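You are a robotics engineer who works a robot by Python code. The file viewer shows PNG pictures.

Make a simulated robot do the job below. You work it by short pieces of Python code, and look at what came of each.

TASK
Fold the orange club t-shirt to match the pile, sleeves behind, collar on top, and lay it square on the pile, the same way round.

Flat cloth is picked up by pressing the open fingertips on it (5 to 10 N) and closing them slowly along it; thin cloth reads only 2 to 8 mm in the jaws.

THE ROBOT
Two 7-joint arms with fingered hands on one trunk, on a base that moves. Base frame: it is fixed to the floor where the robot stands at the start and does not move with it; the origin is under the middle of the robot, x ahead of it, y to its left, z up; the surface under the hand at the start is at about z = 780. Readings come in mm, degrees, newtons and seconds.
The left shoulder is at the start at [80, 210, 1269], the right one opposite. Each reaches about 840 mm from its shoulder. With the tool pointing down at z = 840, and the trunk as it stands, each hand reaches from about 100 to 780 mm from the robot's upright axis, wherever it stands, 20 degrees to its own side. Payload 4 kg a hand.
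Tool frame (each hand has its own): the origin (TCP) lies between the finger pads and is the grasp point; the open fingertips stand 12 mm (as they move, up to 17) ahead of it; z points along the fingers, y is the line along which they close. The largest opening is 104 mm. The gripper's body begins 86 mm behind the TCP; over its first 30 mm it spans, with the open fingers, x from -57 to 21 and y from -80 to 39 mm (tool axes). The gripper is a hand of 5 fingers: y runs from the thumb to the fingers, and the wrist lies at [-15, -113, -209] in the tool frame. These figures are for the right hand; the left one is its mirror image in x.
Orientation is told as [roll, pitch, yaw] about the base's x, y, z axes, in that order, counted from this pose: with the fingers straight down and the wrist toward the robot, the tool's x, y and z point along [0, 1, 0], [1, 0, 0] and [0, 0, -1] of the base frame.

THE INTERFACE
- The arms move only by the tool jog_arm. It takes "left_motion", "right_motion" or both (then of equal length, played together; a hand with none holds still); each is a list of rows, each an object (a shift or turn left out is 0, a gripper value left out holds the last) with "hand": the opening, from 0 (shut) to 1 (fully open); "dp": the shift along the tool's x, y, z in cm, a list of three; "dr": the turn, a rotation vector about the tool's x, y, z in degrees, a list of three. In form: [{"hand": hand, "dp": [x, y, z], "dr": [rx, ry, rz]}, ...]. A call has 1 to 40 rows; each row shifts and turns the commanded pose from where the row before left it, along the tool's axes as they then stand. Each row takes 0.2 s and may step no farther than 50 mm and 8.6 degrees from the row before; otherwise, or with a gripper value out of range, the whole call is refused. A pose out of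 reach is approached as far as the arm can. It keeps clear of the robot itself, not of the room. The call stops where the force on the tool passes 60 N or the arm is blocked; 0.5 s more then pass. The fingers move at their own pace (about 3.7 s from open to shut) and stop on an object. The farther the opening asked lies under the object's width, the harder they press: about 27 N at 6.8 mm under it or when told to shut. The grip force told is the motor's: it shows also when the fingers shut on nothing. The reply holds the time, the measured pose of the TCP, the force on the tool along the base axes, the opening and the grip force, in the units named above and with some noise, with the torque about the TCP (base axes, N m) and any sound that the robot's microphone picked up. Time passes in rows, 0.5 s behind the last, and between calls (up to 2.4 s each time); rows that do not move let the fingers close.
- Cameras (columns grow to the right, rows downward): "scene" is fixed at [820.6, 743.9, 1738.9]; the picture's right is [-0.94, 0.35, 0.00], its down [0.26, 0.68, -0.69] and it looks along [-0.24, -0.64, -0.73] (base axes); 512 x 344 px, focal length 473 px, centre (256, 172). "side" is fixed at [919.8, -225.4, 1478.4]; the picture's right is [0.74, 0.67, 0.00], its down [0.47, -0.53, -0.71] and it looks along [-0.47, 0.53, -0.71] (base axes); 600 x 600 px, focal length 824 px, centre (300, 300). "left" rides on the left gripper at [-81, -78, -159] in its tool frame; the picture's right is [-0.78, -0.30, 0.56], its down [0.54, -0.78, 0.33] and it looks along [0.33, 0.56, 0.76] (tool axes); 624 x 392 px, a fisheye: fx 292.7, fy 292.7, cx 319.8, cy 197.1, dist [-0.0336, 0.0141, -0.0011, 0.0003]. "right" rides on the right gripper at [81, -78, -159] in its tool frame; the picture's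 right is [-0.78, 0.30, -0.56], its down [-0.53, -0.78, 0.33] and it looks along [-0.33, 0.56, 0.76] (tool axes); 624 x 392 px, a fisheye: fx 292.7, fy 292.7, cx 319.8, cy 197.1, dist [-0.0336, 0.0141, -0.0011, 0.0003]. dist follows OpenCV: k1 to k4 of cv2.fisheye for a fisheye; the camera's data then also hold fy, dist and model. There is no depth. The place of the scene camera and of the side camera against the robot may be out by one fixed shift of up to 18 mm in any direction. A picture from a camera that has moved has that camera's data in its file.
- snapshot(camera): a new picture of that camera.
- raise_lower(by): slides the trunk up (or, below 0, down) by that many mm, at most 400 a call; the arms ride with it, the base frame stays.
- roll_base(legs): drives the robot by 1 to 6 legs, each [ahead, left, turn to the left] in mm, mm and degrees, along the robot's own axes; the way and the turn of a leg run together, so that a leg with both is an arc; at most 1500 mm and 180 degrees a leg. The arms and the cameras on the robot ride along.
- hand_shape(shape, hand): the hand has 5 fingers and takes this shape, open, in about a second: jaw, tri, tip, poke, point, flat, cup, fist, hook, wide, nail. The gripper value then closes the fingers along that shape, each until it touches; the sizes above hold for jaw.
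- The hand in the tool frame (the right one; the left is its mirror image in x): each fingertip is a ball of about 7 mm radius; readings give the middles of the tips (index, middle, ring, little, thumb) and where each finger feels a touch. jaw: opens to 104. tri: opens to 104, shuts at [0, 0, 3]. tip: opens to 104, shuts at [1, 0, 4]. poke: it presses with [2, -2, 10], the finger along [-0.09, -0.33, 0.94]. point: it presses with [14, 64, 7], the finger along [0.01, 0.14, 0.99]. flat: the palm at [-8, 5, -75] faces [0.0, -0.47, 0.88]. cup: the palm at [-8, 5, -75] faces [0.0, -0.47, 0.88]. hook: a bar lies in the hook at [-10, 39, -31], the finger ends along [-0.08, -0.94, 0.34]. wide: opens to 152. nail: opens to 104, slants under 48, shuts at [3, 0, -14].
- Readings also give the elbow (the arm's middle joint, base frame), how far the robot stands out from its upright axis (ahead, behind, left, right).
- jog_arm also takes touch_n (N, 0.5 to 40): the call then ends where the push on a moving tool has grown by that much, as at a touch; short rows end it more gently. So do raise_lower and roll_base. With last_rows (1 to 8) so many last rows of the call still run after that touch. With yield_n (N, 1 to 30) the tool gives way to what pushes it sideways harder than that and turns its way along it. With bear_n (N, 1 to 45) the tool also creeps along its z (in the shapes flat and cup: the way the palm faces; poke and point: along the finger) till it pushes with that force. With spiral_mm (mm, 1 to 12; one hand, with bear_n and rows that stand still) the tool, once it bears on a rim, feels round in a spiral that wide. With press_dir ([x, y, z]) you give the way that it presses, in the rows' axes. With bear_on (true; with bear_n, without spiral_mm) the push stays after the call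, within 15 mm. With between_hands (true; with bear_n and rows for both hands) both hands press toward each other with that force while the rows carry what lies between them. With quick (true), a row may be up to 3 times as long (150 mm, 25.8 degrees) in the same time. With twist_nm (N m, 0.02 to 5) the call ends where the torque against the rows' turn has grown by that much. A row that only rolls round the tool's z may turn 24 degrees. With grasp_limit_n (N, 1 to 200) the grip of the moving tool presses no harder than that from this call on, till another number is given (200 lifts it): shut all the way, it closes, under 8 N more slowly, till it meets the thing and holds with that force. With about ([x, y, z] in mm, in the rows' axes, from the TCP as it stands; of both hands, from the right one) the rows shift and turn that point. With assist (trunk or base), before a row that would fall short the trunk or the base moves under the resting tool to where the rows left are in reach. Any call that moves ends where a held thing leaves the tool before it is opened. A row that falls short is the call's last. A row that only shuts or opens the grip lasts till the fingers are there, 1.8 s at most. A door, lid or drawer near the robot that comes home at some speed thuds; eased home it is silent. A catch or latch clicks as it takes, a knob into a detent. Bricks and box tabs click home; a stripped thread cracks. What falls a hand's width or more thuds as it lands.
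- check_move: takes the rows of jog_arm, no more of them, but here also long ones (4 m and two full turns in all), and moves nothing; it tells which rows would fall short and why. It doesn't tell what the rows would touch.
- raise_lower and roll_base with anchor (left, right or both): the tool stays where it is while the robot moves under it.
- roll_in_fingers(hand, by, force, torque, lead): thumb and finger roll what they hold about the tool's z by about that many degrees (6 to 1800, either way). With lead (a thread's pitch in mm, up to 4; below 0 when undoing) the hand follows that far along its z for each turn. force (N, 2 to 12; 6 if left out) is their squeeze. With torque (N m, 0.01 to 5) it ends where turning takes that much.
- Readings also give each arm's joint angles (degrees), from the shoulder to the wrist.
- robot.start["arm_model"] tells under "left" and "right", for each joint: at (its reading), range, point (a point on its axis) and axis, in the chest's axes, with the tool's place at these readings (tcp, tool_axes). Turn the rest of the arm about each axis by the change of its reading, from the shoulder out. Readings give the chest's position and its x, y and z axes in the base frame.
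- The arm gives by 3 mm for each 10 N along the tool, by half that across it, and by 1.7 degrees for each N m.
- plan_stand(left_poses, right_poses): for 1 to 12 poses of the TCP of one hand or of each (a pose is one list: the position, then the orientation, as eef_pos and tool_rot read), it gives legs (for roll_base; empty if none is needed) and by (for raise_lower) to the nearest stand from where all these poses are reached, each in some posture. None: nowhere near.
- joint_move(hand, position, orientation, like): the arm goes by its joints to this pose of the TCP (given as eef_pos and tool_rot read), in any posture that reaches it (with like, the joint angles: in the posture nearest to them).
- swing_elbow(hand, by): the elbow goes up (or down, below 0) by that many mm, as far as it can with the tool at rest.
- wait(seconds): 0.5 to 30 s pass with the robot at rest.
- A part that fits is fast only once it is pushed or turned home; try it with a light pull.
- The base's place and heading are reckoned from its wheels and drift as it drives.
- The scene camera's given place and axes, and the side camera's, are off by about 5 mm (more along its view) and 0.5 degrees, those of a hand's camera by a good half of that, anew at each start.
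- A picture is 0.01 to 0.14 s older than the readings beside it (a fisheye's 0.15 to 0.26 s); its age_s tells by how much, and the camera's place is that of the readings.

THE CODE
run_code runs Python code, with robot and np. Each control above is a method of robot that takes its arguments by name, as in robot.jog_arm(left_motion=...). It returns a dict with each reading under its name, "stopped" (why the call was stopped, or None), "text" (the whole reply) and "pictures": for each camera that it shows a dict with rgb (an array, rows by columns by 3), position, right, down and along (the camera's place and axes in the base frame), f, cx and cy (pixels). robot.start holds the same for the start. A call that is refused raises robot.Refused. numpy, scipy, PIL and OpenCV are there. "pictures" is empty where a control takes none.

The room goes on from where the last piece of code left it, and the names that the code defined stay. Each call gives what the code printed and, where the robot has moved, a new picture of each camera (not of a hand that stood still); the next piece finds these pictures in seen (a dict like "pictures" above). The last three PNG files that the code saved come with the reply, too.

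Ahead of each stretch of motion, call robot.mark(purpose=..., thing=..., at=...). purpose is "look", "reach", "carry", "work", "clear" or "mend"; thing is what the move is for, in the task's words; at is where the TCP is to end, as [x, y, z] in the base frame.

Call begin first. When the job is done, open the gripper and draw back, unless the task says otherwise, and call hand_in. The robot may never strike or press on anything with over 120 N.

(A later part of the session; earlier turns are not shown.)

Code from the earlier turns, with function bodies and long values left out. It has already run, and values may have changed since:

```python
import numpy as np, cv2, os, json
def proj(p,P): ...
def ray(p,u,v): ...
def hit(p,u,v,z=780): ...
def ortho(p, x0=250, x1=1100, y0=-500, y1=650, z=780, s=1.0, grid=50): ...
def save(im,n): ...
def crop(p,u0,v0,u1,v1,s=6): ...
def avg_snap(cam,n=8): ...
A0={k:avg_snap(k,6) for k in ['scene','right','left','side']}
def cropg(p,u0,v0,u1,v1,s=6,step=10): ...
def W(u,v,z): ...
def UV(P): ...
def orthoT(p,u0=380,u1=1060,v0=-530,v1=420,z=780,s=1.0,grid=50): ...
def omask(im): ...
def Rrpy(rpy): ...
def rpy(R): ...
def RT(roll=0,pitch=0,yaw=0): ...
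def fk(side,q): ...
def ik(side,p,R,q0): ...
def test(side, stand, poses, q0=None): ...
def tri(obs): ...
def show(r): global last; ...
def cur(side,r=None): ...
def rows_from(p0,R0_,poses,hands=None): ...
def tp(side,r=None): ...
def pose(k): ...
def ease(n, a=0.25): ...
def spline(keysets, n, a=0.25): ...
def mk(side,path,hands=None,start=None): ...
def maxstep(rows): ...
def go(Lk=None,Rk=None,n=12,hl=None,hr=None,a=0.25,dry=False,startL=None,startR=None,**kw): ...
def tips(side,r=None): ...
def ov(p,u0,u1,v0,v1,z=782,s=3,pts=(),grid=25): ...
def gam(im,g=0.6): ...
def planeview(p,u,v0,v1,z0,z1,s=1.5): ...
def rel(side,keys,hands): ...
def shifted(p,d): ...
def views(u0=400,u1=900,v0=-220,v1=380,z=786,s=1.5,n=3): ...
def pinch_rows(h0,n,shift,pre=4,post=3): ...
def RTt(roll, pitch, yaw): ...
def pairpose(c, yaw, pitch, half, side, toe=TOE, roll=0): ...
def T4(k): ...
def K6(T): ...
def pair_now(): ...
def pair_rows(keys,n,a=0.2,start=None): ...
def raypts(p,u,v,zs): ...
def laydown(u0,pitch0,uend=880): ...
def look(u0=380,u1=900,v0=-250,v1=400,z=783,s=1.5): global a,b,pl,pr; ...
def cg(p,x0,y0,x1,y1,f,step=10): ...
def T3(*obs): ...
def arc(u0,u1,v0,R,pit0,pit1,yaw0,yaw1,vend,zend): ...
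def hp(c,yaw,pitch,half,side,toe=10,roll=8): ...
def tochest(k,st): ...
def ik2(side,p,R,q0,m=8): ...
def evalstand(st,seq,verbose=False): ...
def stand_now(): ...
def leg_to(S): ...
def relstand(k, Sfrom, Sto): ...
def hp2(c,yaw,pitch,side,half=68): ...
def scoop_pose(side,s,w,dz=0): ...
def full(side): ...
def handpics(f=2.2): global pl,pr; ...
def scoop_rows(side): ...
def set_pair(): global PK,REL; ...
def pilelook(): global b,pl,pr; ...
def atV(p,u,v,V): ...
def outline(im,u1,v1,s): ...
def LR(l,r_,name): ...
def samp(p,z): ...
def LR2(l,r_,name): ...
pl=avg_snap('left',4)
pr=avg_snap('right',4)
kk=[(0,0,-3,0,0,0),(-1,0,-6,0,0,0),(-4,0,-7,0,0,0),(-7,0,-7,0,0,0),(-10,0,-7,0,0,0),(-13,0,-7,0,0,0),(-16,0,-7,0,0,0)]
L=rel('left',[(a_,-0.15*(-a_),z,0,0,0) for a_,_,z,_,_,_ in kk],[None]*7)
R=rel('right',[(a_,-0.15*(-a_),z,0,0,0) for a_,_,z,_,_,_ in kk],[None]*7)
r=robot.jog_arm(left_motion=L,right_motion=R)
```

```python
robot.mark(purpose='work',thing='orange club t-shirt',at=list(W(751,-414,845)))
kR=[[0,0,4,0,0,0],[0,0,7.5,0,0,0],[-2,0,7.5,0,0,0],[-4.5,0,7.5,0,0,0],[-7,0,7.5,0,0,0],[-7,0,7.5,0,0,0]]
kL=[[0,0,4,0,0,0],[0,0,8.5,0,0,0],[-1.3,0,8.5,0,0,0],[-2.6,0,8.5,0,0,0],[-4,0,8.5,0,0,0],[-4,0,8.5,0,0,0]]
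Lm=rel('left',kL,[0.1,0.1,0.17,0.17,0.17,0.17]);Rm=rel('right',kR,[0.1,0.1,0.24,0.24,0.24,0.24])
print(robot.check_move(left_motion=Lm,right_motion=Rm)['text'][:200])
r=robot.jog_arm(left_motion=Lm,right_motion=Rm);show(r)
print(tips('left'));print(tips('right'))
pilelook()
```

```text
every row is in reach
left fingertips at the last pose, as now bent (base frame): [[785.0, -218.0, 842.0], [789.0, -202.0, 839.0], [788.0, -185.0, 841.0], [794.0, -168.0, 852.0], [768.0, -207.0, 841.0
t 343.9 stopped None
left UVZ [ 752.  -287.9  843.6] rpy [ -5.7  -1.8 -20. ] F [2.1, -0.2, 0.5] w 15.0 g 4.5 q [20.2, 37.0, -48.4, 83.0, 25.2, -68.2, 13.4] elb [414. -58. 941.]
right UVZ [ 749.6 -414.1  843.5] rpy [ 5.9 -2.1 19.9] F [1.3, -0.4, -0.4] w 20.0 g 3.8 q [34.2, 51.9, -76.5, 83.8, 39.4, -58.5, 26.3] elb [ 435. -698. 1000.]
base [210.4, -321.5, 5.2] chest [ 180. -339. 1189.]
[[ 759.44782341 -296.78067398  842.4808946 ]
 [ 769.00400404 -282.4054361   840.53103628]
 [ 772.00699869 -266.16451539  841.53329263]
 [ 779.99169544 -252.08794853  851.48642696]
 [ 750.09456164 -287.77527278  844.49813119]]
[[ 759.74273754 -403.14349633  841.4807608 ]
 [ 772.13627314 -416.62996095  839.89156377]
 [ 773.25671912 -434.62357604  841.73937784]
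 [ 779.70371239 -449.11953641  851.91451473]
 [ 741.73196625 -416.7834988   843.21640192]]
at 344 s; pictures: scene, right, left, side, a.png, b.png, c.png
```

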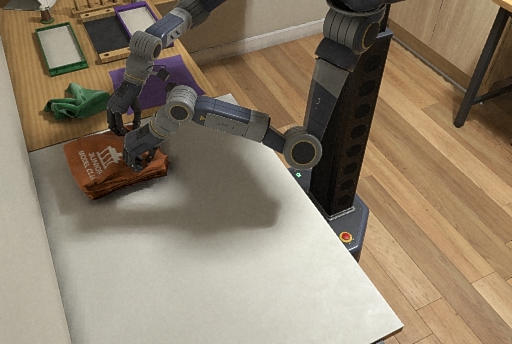

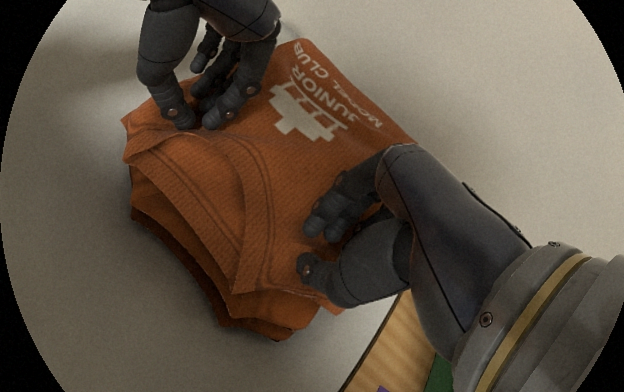

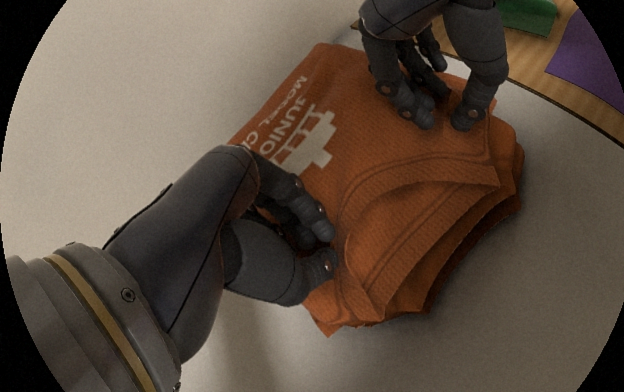

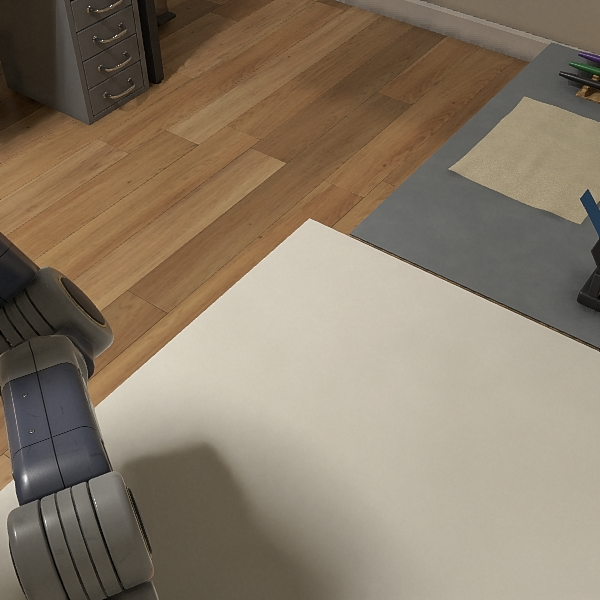

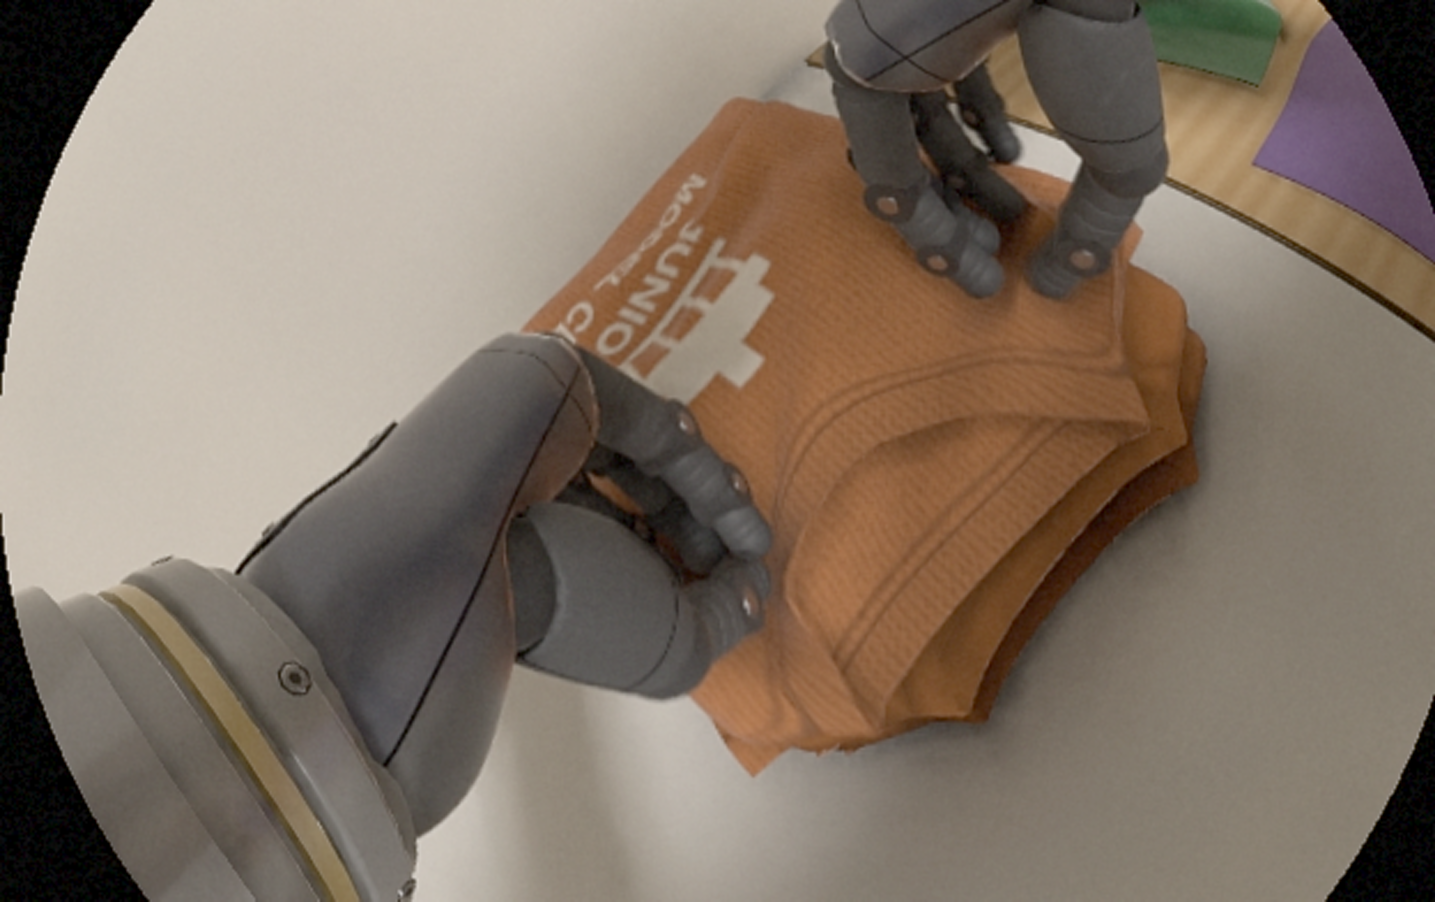

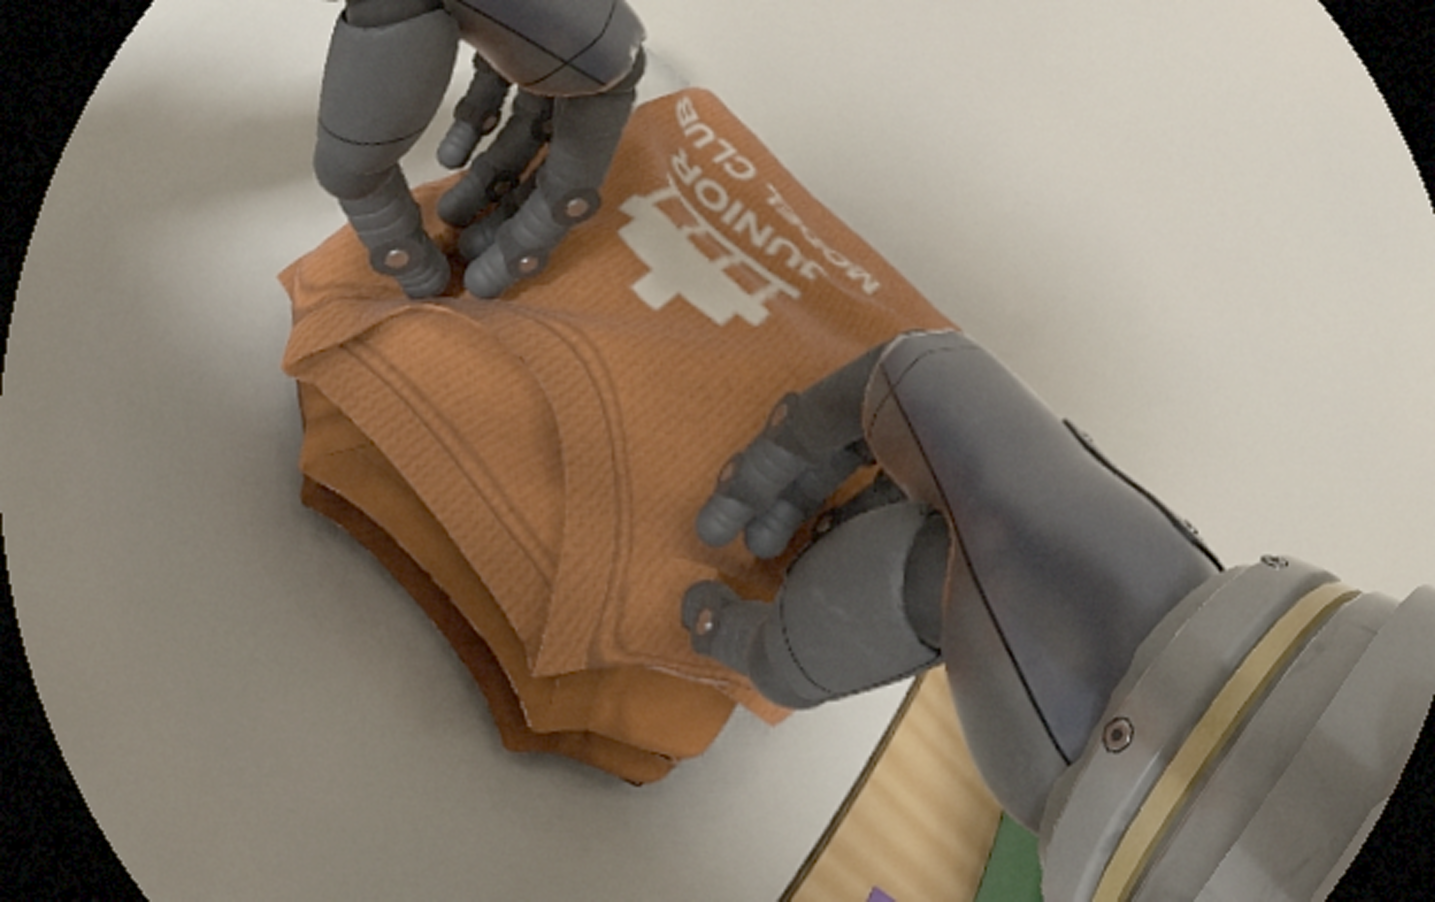

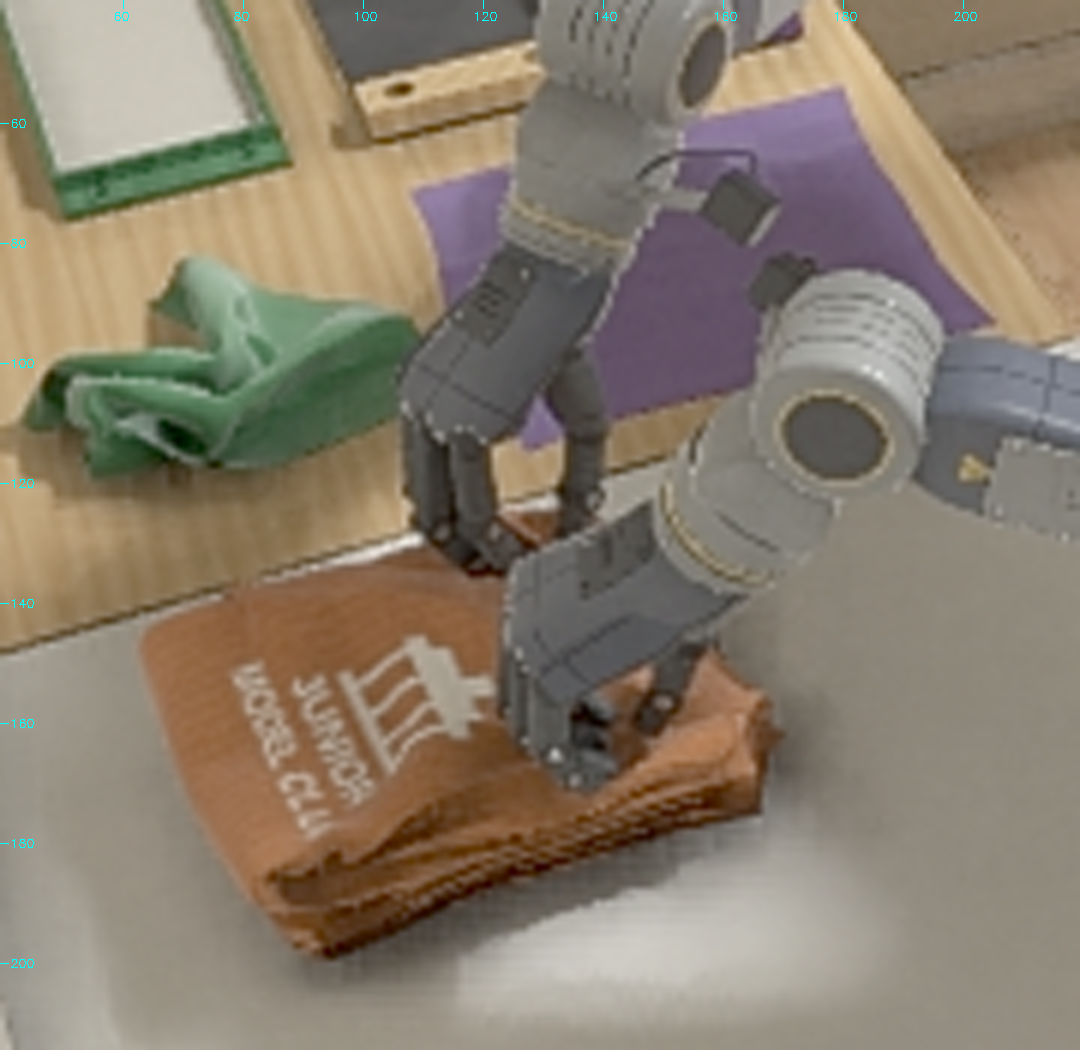

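```python
robot.mark(purpose='clear',thing='orange club t-shirt',at=list(W(640,-480,980)))
kl=tp('left');kr=tp('right')
Lk=[kl+[0,0,22,0,0,0],kl+[-8,3,58,0.5,0,1.5],[705,-258,945,-3,-2.5,-14],[640,-215,980,0,-3,-8]]
Rk=[kr+[0,0,22,0,0,0],kr+[-8,-3,58,-0.5,0,-1.5],[705,-444,945,3,-2.5,14],[640,-487,980,0,-3,8]]
n=14
hl=[0.17]*4+[1.0]*10; hr=[0.24]*4+[1.0]*10
sets=[[kl]+[np.array(k,float) for k in Lk],[kr]+[np.array(k,float) for k in Rk]]
P=spline(sets,n,0.25)
print(np.round(np.array(P[0])[:,:3]))
go(Lk,Rk,n,hl,hr,dry=True)
```

```text
[[ 752. -288.  849.]
 [ 752. -288.  860.]
 [ 751. -288.  875.]
 [ 747. -286.  893.]
 [ 741. -283.  909.]
 [ 731. -276.  922.]
 [ 718. -267.  934.]
 [ 705. -258.  945.]
 [ 693. -250.  954.]
 [ 680. -241.  962.]
 [ 666. -232.  970.]
 [ 653. -224.  975.]
 [ 644. -218.  979.]
 [ 640. -215.  980.]]
left max step (np.float64(19.5), np.float64(1.6))
right max step (np.float64(19.0), np.float64(1.6))
every row is in reach
at 344 s; pictures: scene, side
```

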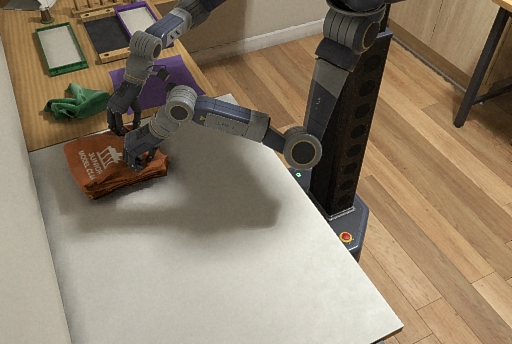

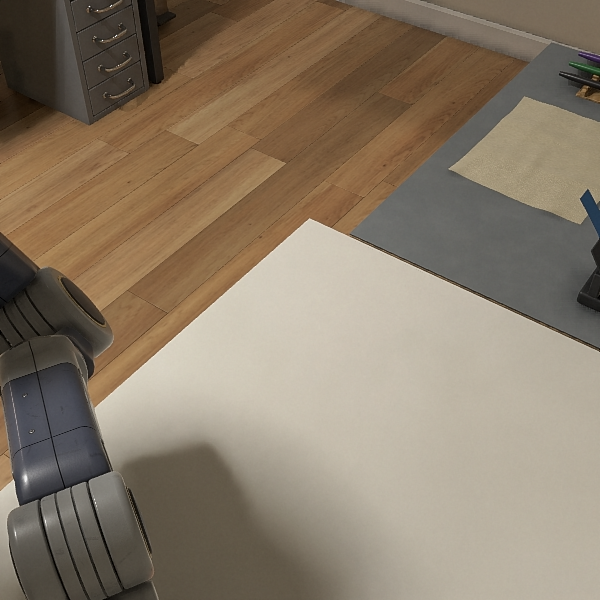

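```python
r=go(Lk,Rk,n,hl,hr)
pilelook()
```

```text
left max step (np.float64(19.5), np.float64(1.6))
right max step (np.float64(19.0), np.float64(1.6))
every row is in reach
t 347.7 stopped None
left UVZ [ 639.8 -215.5  979.9] rpy [ 0.  -3.  -7.9] F [3.1, -1.3, -0.2] w 101.0 g 0.0 q [28.4, 38.8, -47.2, 120.5, 18.6, -105.9, 26.8] elb [409. -34. 946.]
right UVZ [ 640.5 -487.3  980.2] rpy [ 0.3 -3.2  8. ] F [0.0, -0.9, -0.4] w 97.3 g 0.0 q [48.8, 60.1, -72.2, 120.4, 39.2, -91.4, 44.7] elb [ 407. -757. 1034.]
base [210.4, -321.5, 5.2] chest [ 179. -339. 1188.]
at 350 s; pictures: scene, right, left, side, a.png, b.png, c.png
```

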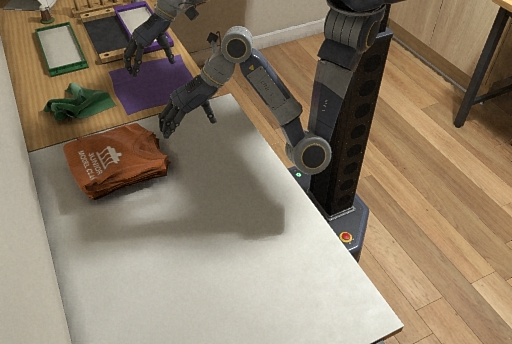

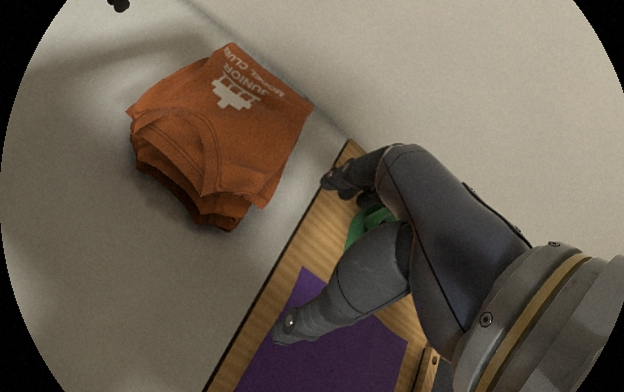

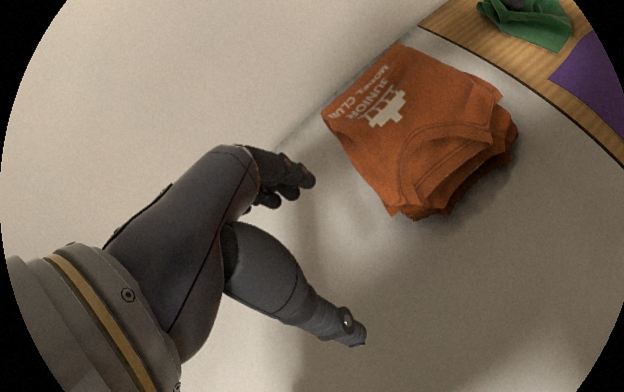

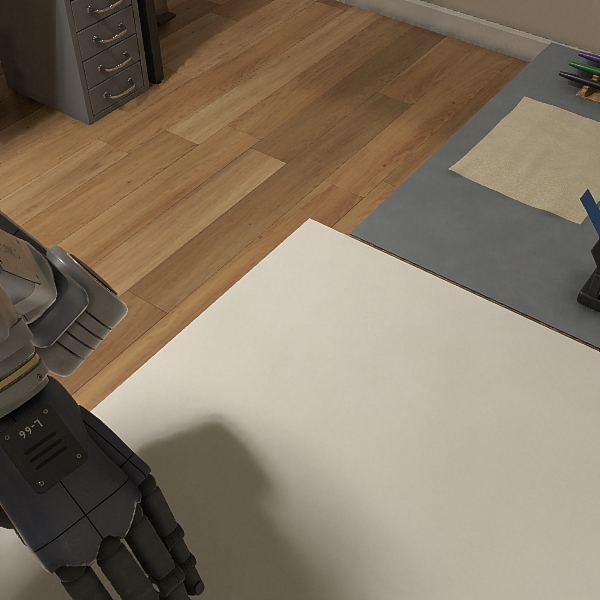

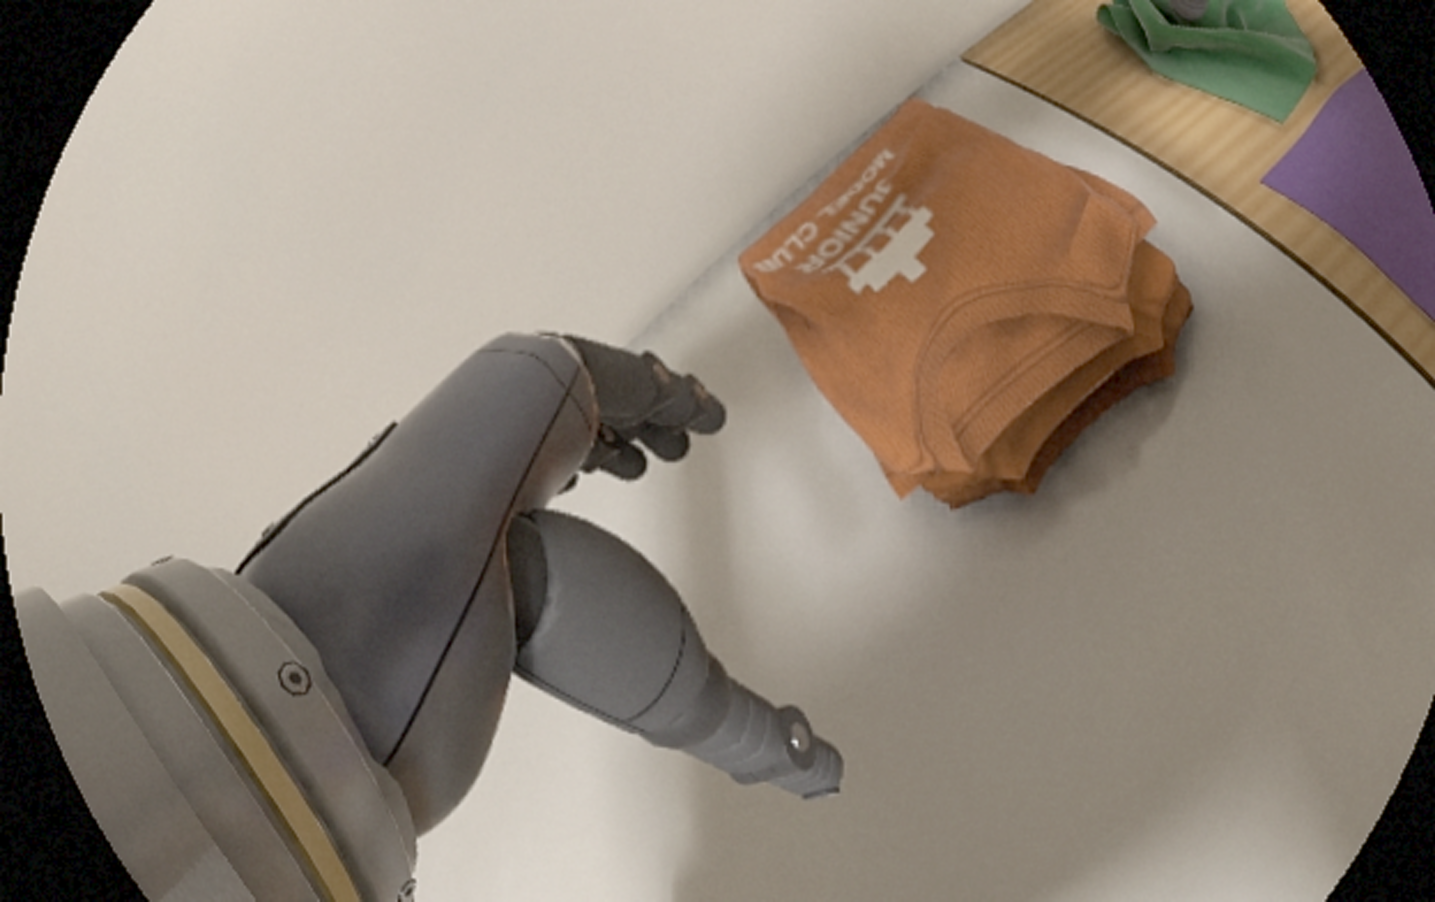

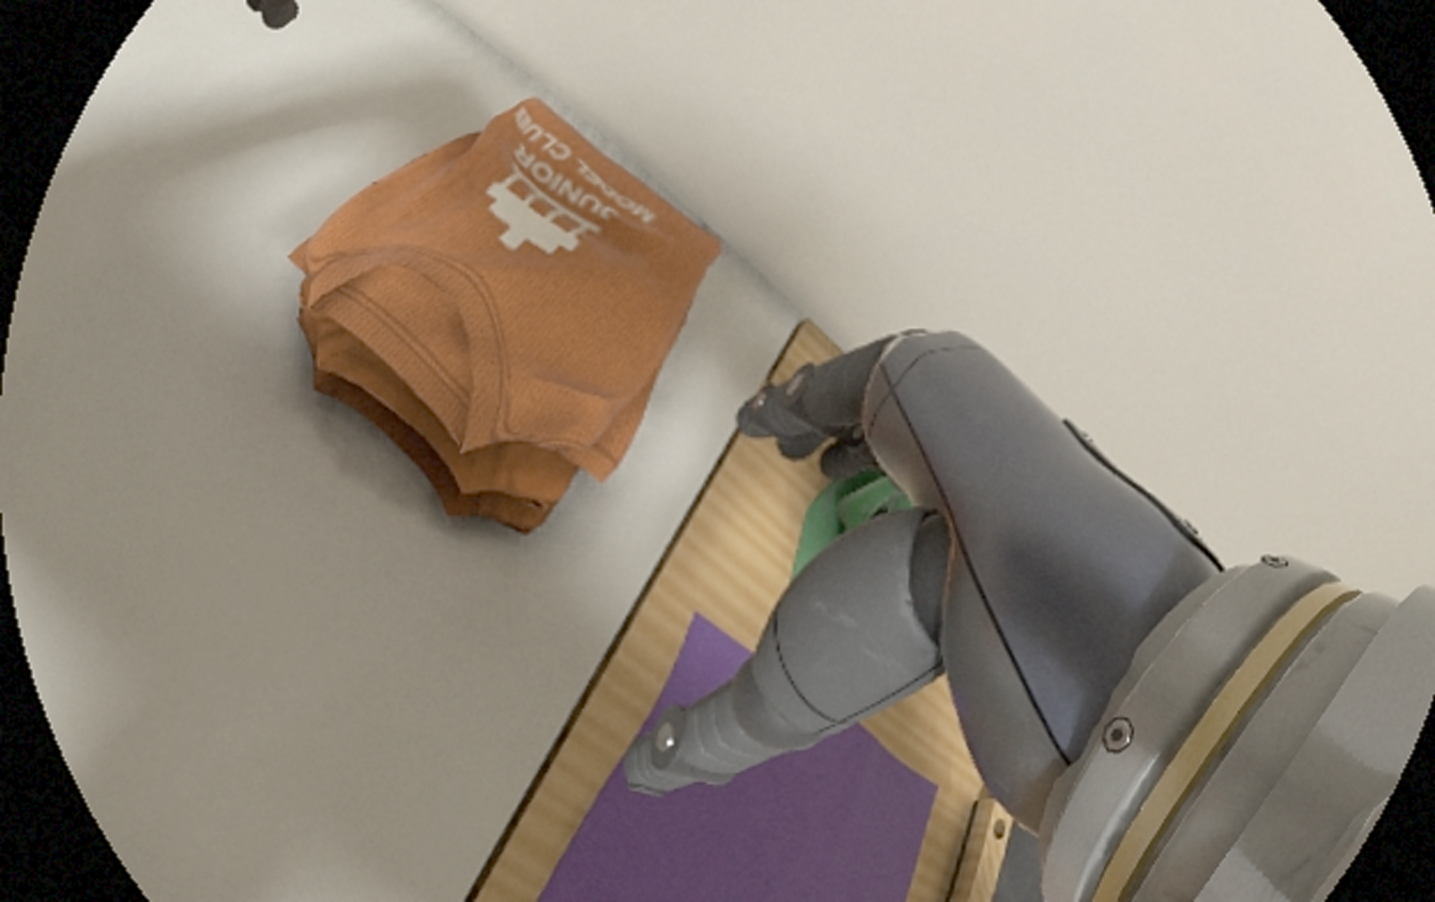

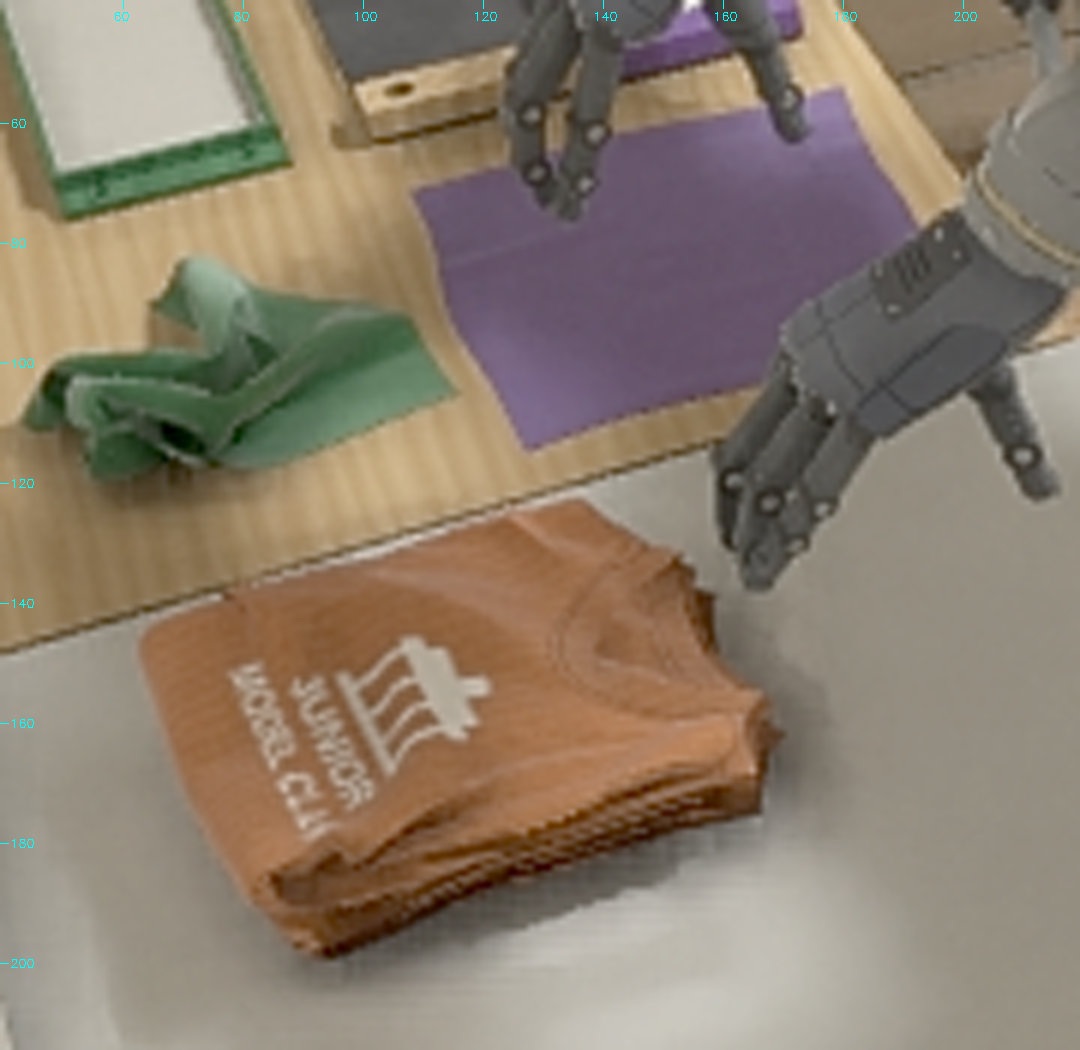

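```python
def q(p): return ((p[0]+0.5)/2.3-0.5,(p[1]+0.5)/2.3-0.5)
F={'shirt collar R':((1131,331),(464,452)),'shirt collar L':((968,471),(312,313)),
   'pile collar R':((1165,346),(463,492)),'pile collar L':((1022,481),(315,367)),
   'pile2 collar R':((1172,376),(450,516)),'pile2 collar L':((1035,492),(315,390)),
   'hem R':((1157,221),(606,480)),'hem L':((903,499),(289,258)),
   'far R':((915,100),(720,243)),'far L':((740,260),(530,99))}
for k,(a_,b_) in F.items():
    print(k,T3((pl,q(a_)),(pr,q(b_))))
s0=A0['scene']['rgb'] if isinstance(A0,dict) else None
sn=avg_snap('scene',6);sd=avg_snap('side',4)
im=np.hstack([cv2.resize(np.asarray(s0).astype(np.uint8),None,fx=1.6,fy=1.6,interpolation=cv2.INTER_CUBIC),cv2.resize(np.asarray(sn['rgb']).astype(np.uint8),None,fx=1.6,fy=1.6,interpolation=cv2.INTER_CUBIC)])
save(im,'a.png')
im2=np.hstack([np.asarray(A0['side']['rgb']).astype(np.uint8),np.asarray(sd['rgb']).astype(np.uint8)])
save(im2,'b.png')
save(np.hstack([cg(A0['scene'],50,110,190,215,5,20),cg(sn,50,110,190,215,5,20)]),'c.png')
```

```text
[ 695.9 -396.9  829.1] [array([0.8, 0.9]), array([ 0.7, -1. ])]
shirt collar R [ 695.9295104  -396.94900062  829.0967437 ]
[ 699.4 -283.   824.7] [array([1.1, 1.3]), array([ 1. , -1.4])]
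shirt collar L [ 699.3527598  -282.96915539  824.74993525]
[ 683.4 -408.9  815.9] [array([0.2, 0.3]), array([ 0.2, -0.3])]
pile collar R [ 683.42230997 -408.91424861  815.87901571]
[ 683.9 -302.1  808.5] [array([0.5, 0.6]), array([ 0.4, -0.6])]
pile collar L [ 683.87011614 -302.08205062  808.5277486 ]
[ 681.  -410.4  784.1] [array([0.2, 0.3]), array([ 0.2, -0.3])]
pile2 collar R [ 680.95601963 -410.43909802  784.088018  ]
[ 682.5 -305.   788.1] [array([0.5, 0.6]), array([ 0.4, -0.6])]
pile2 collar L [ 682.46647545 -304.99719031  788.14330244]
[ 740.1 -465.9  822.3] [array([0., 0.]), array([ 0., -0.])]
hem R [ 740.07611067 -465.91524093  822.33845893]
[ 712.  -247.   825.4] [array([0.5, 0.6]), array([ 0.5, -0.6])]
hem L [ 711.98529057 -246.98513922  825.35225512]
[ 921.3 -429.2  858.7] [array([0.2, 0.2]), array([ 0.2, -0.2])]
far R [ 921.32686355 -429.16029964  858.71602196]
[ 911.1 -258.8  857.5] [array([1.1, 1. ]), array([ 0.9, -1.1])]
far L [ 911.12662515 -258.83533813  857.54275459]
at 353 s; pictures: a.png, b.png, c.png
```

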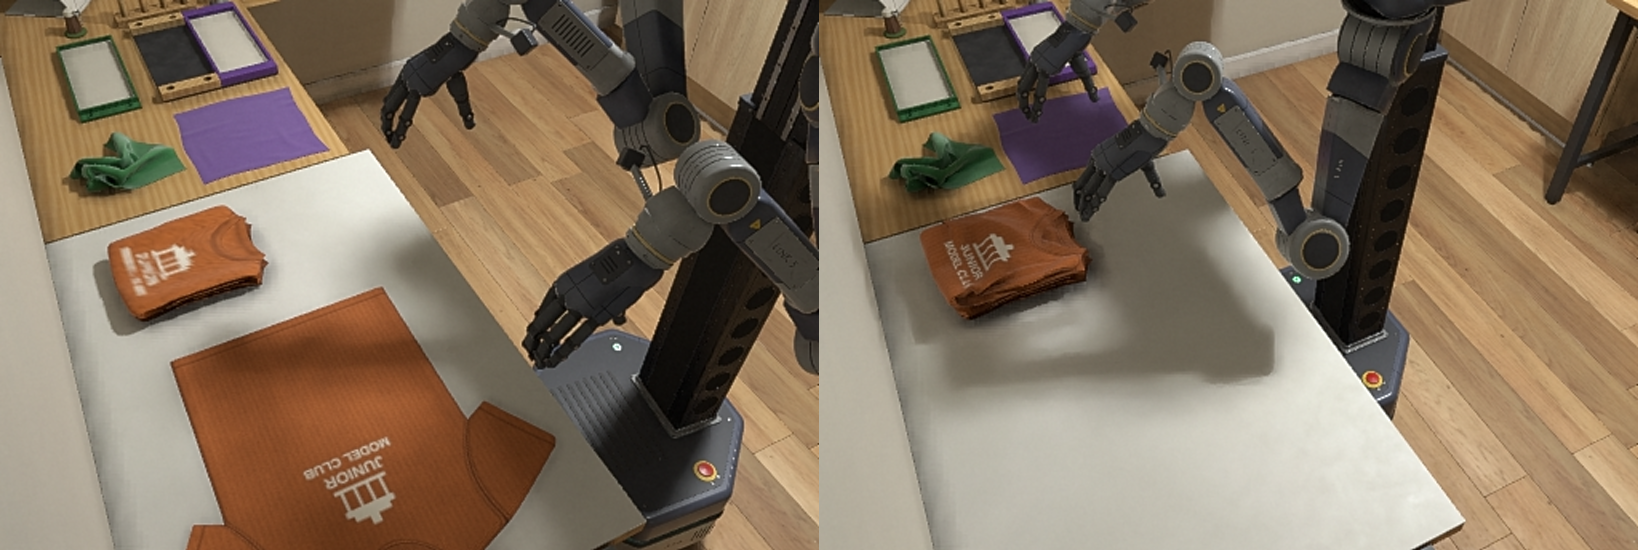

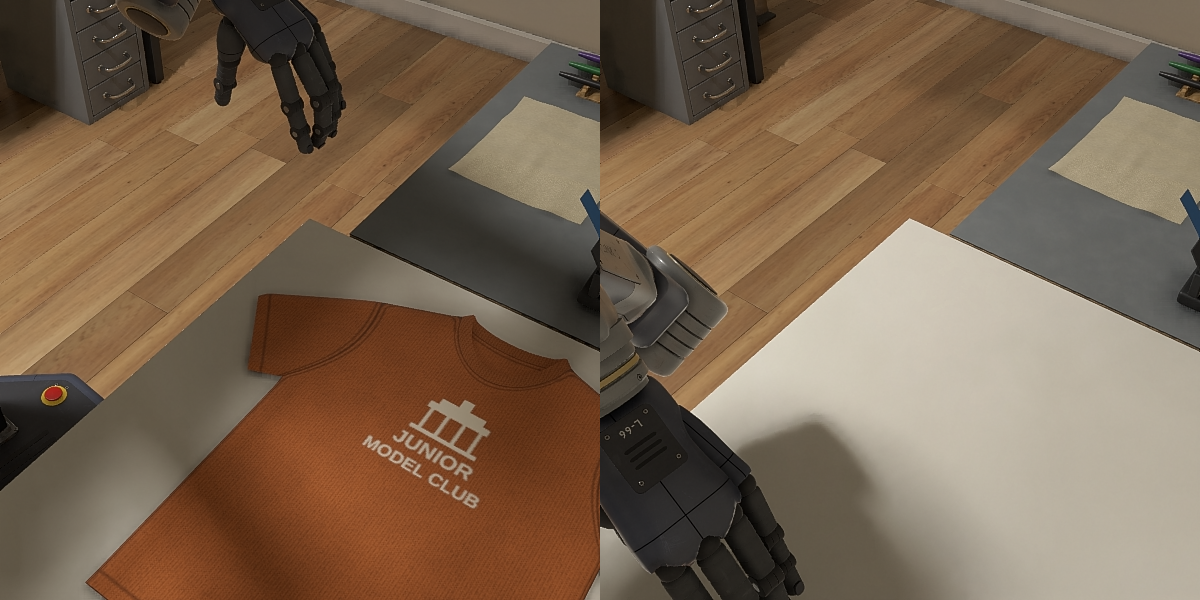

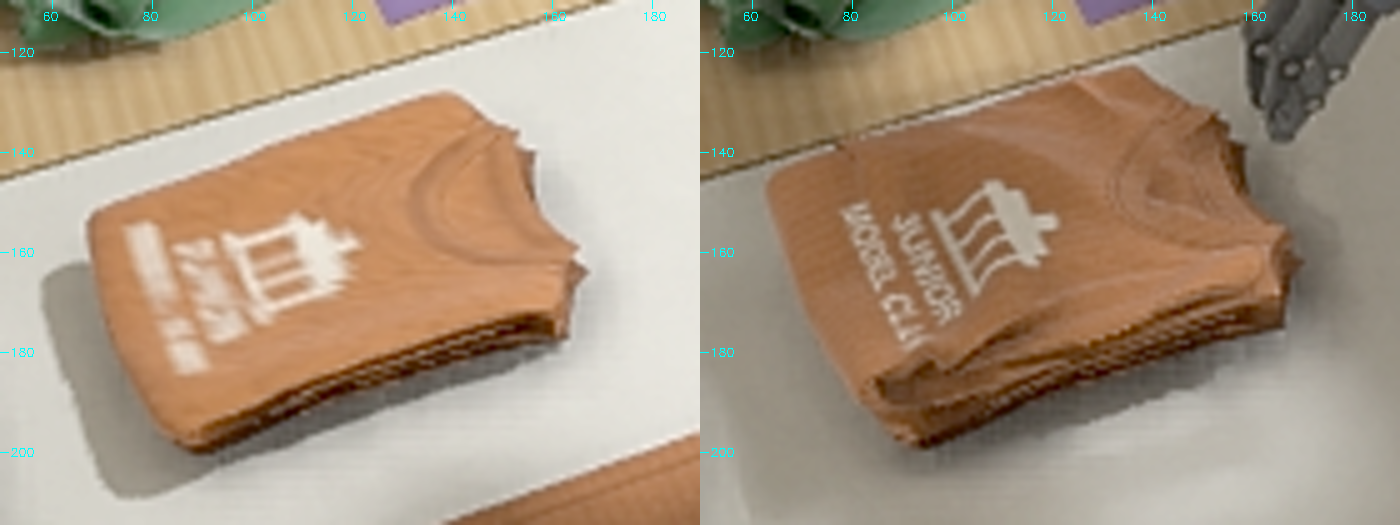

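Request:
hand_in()

```text
Handed in.
```

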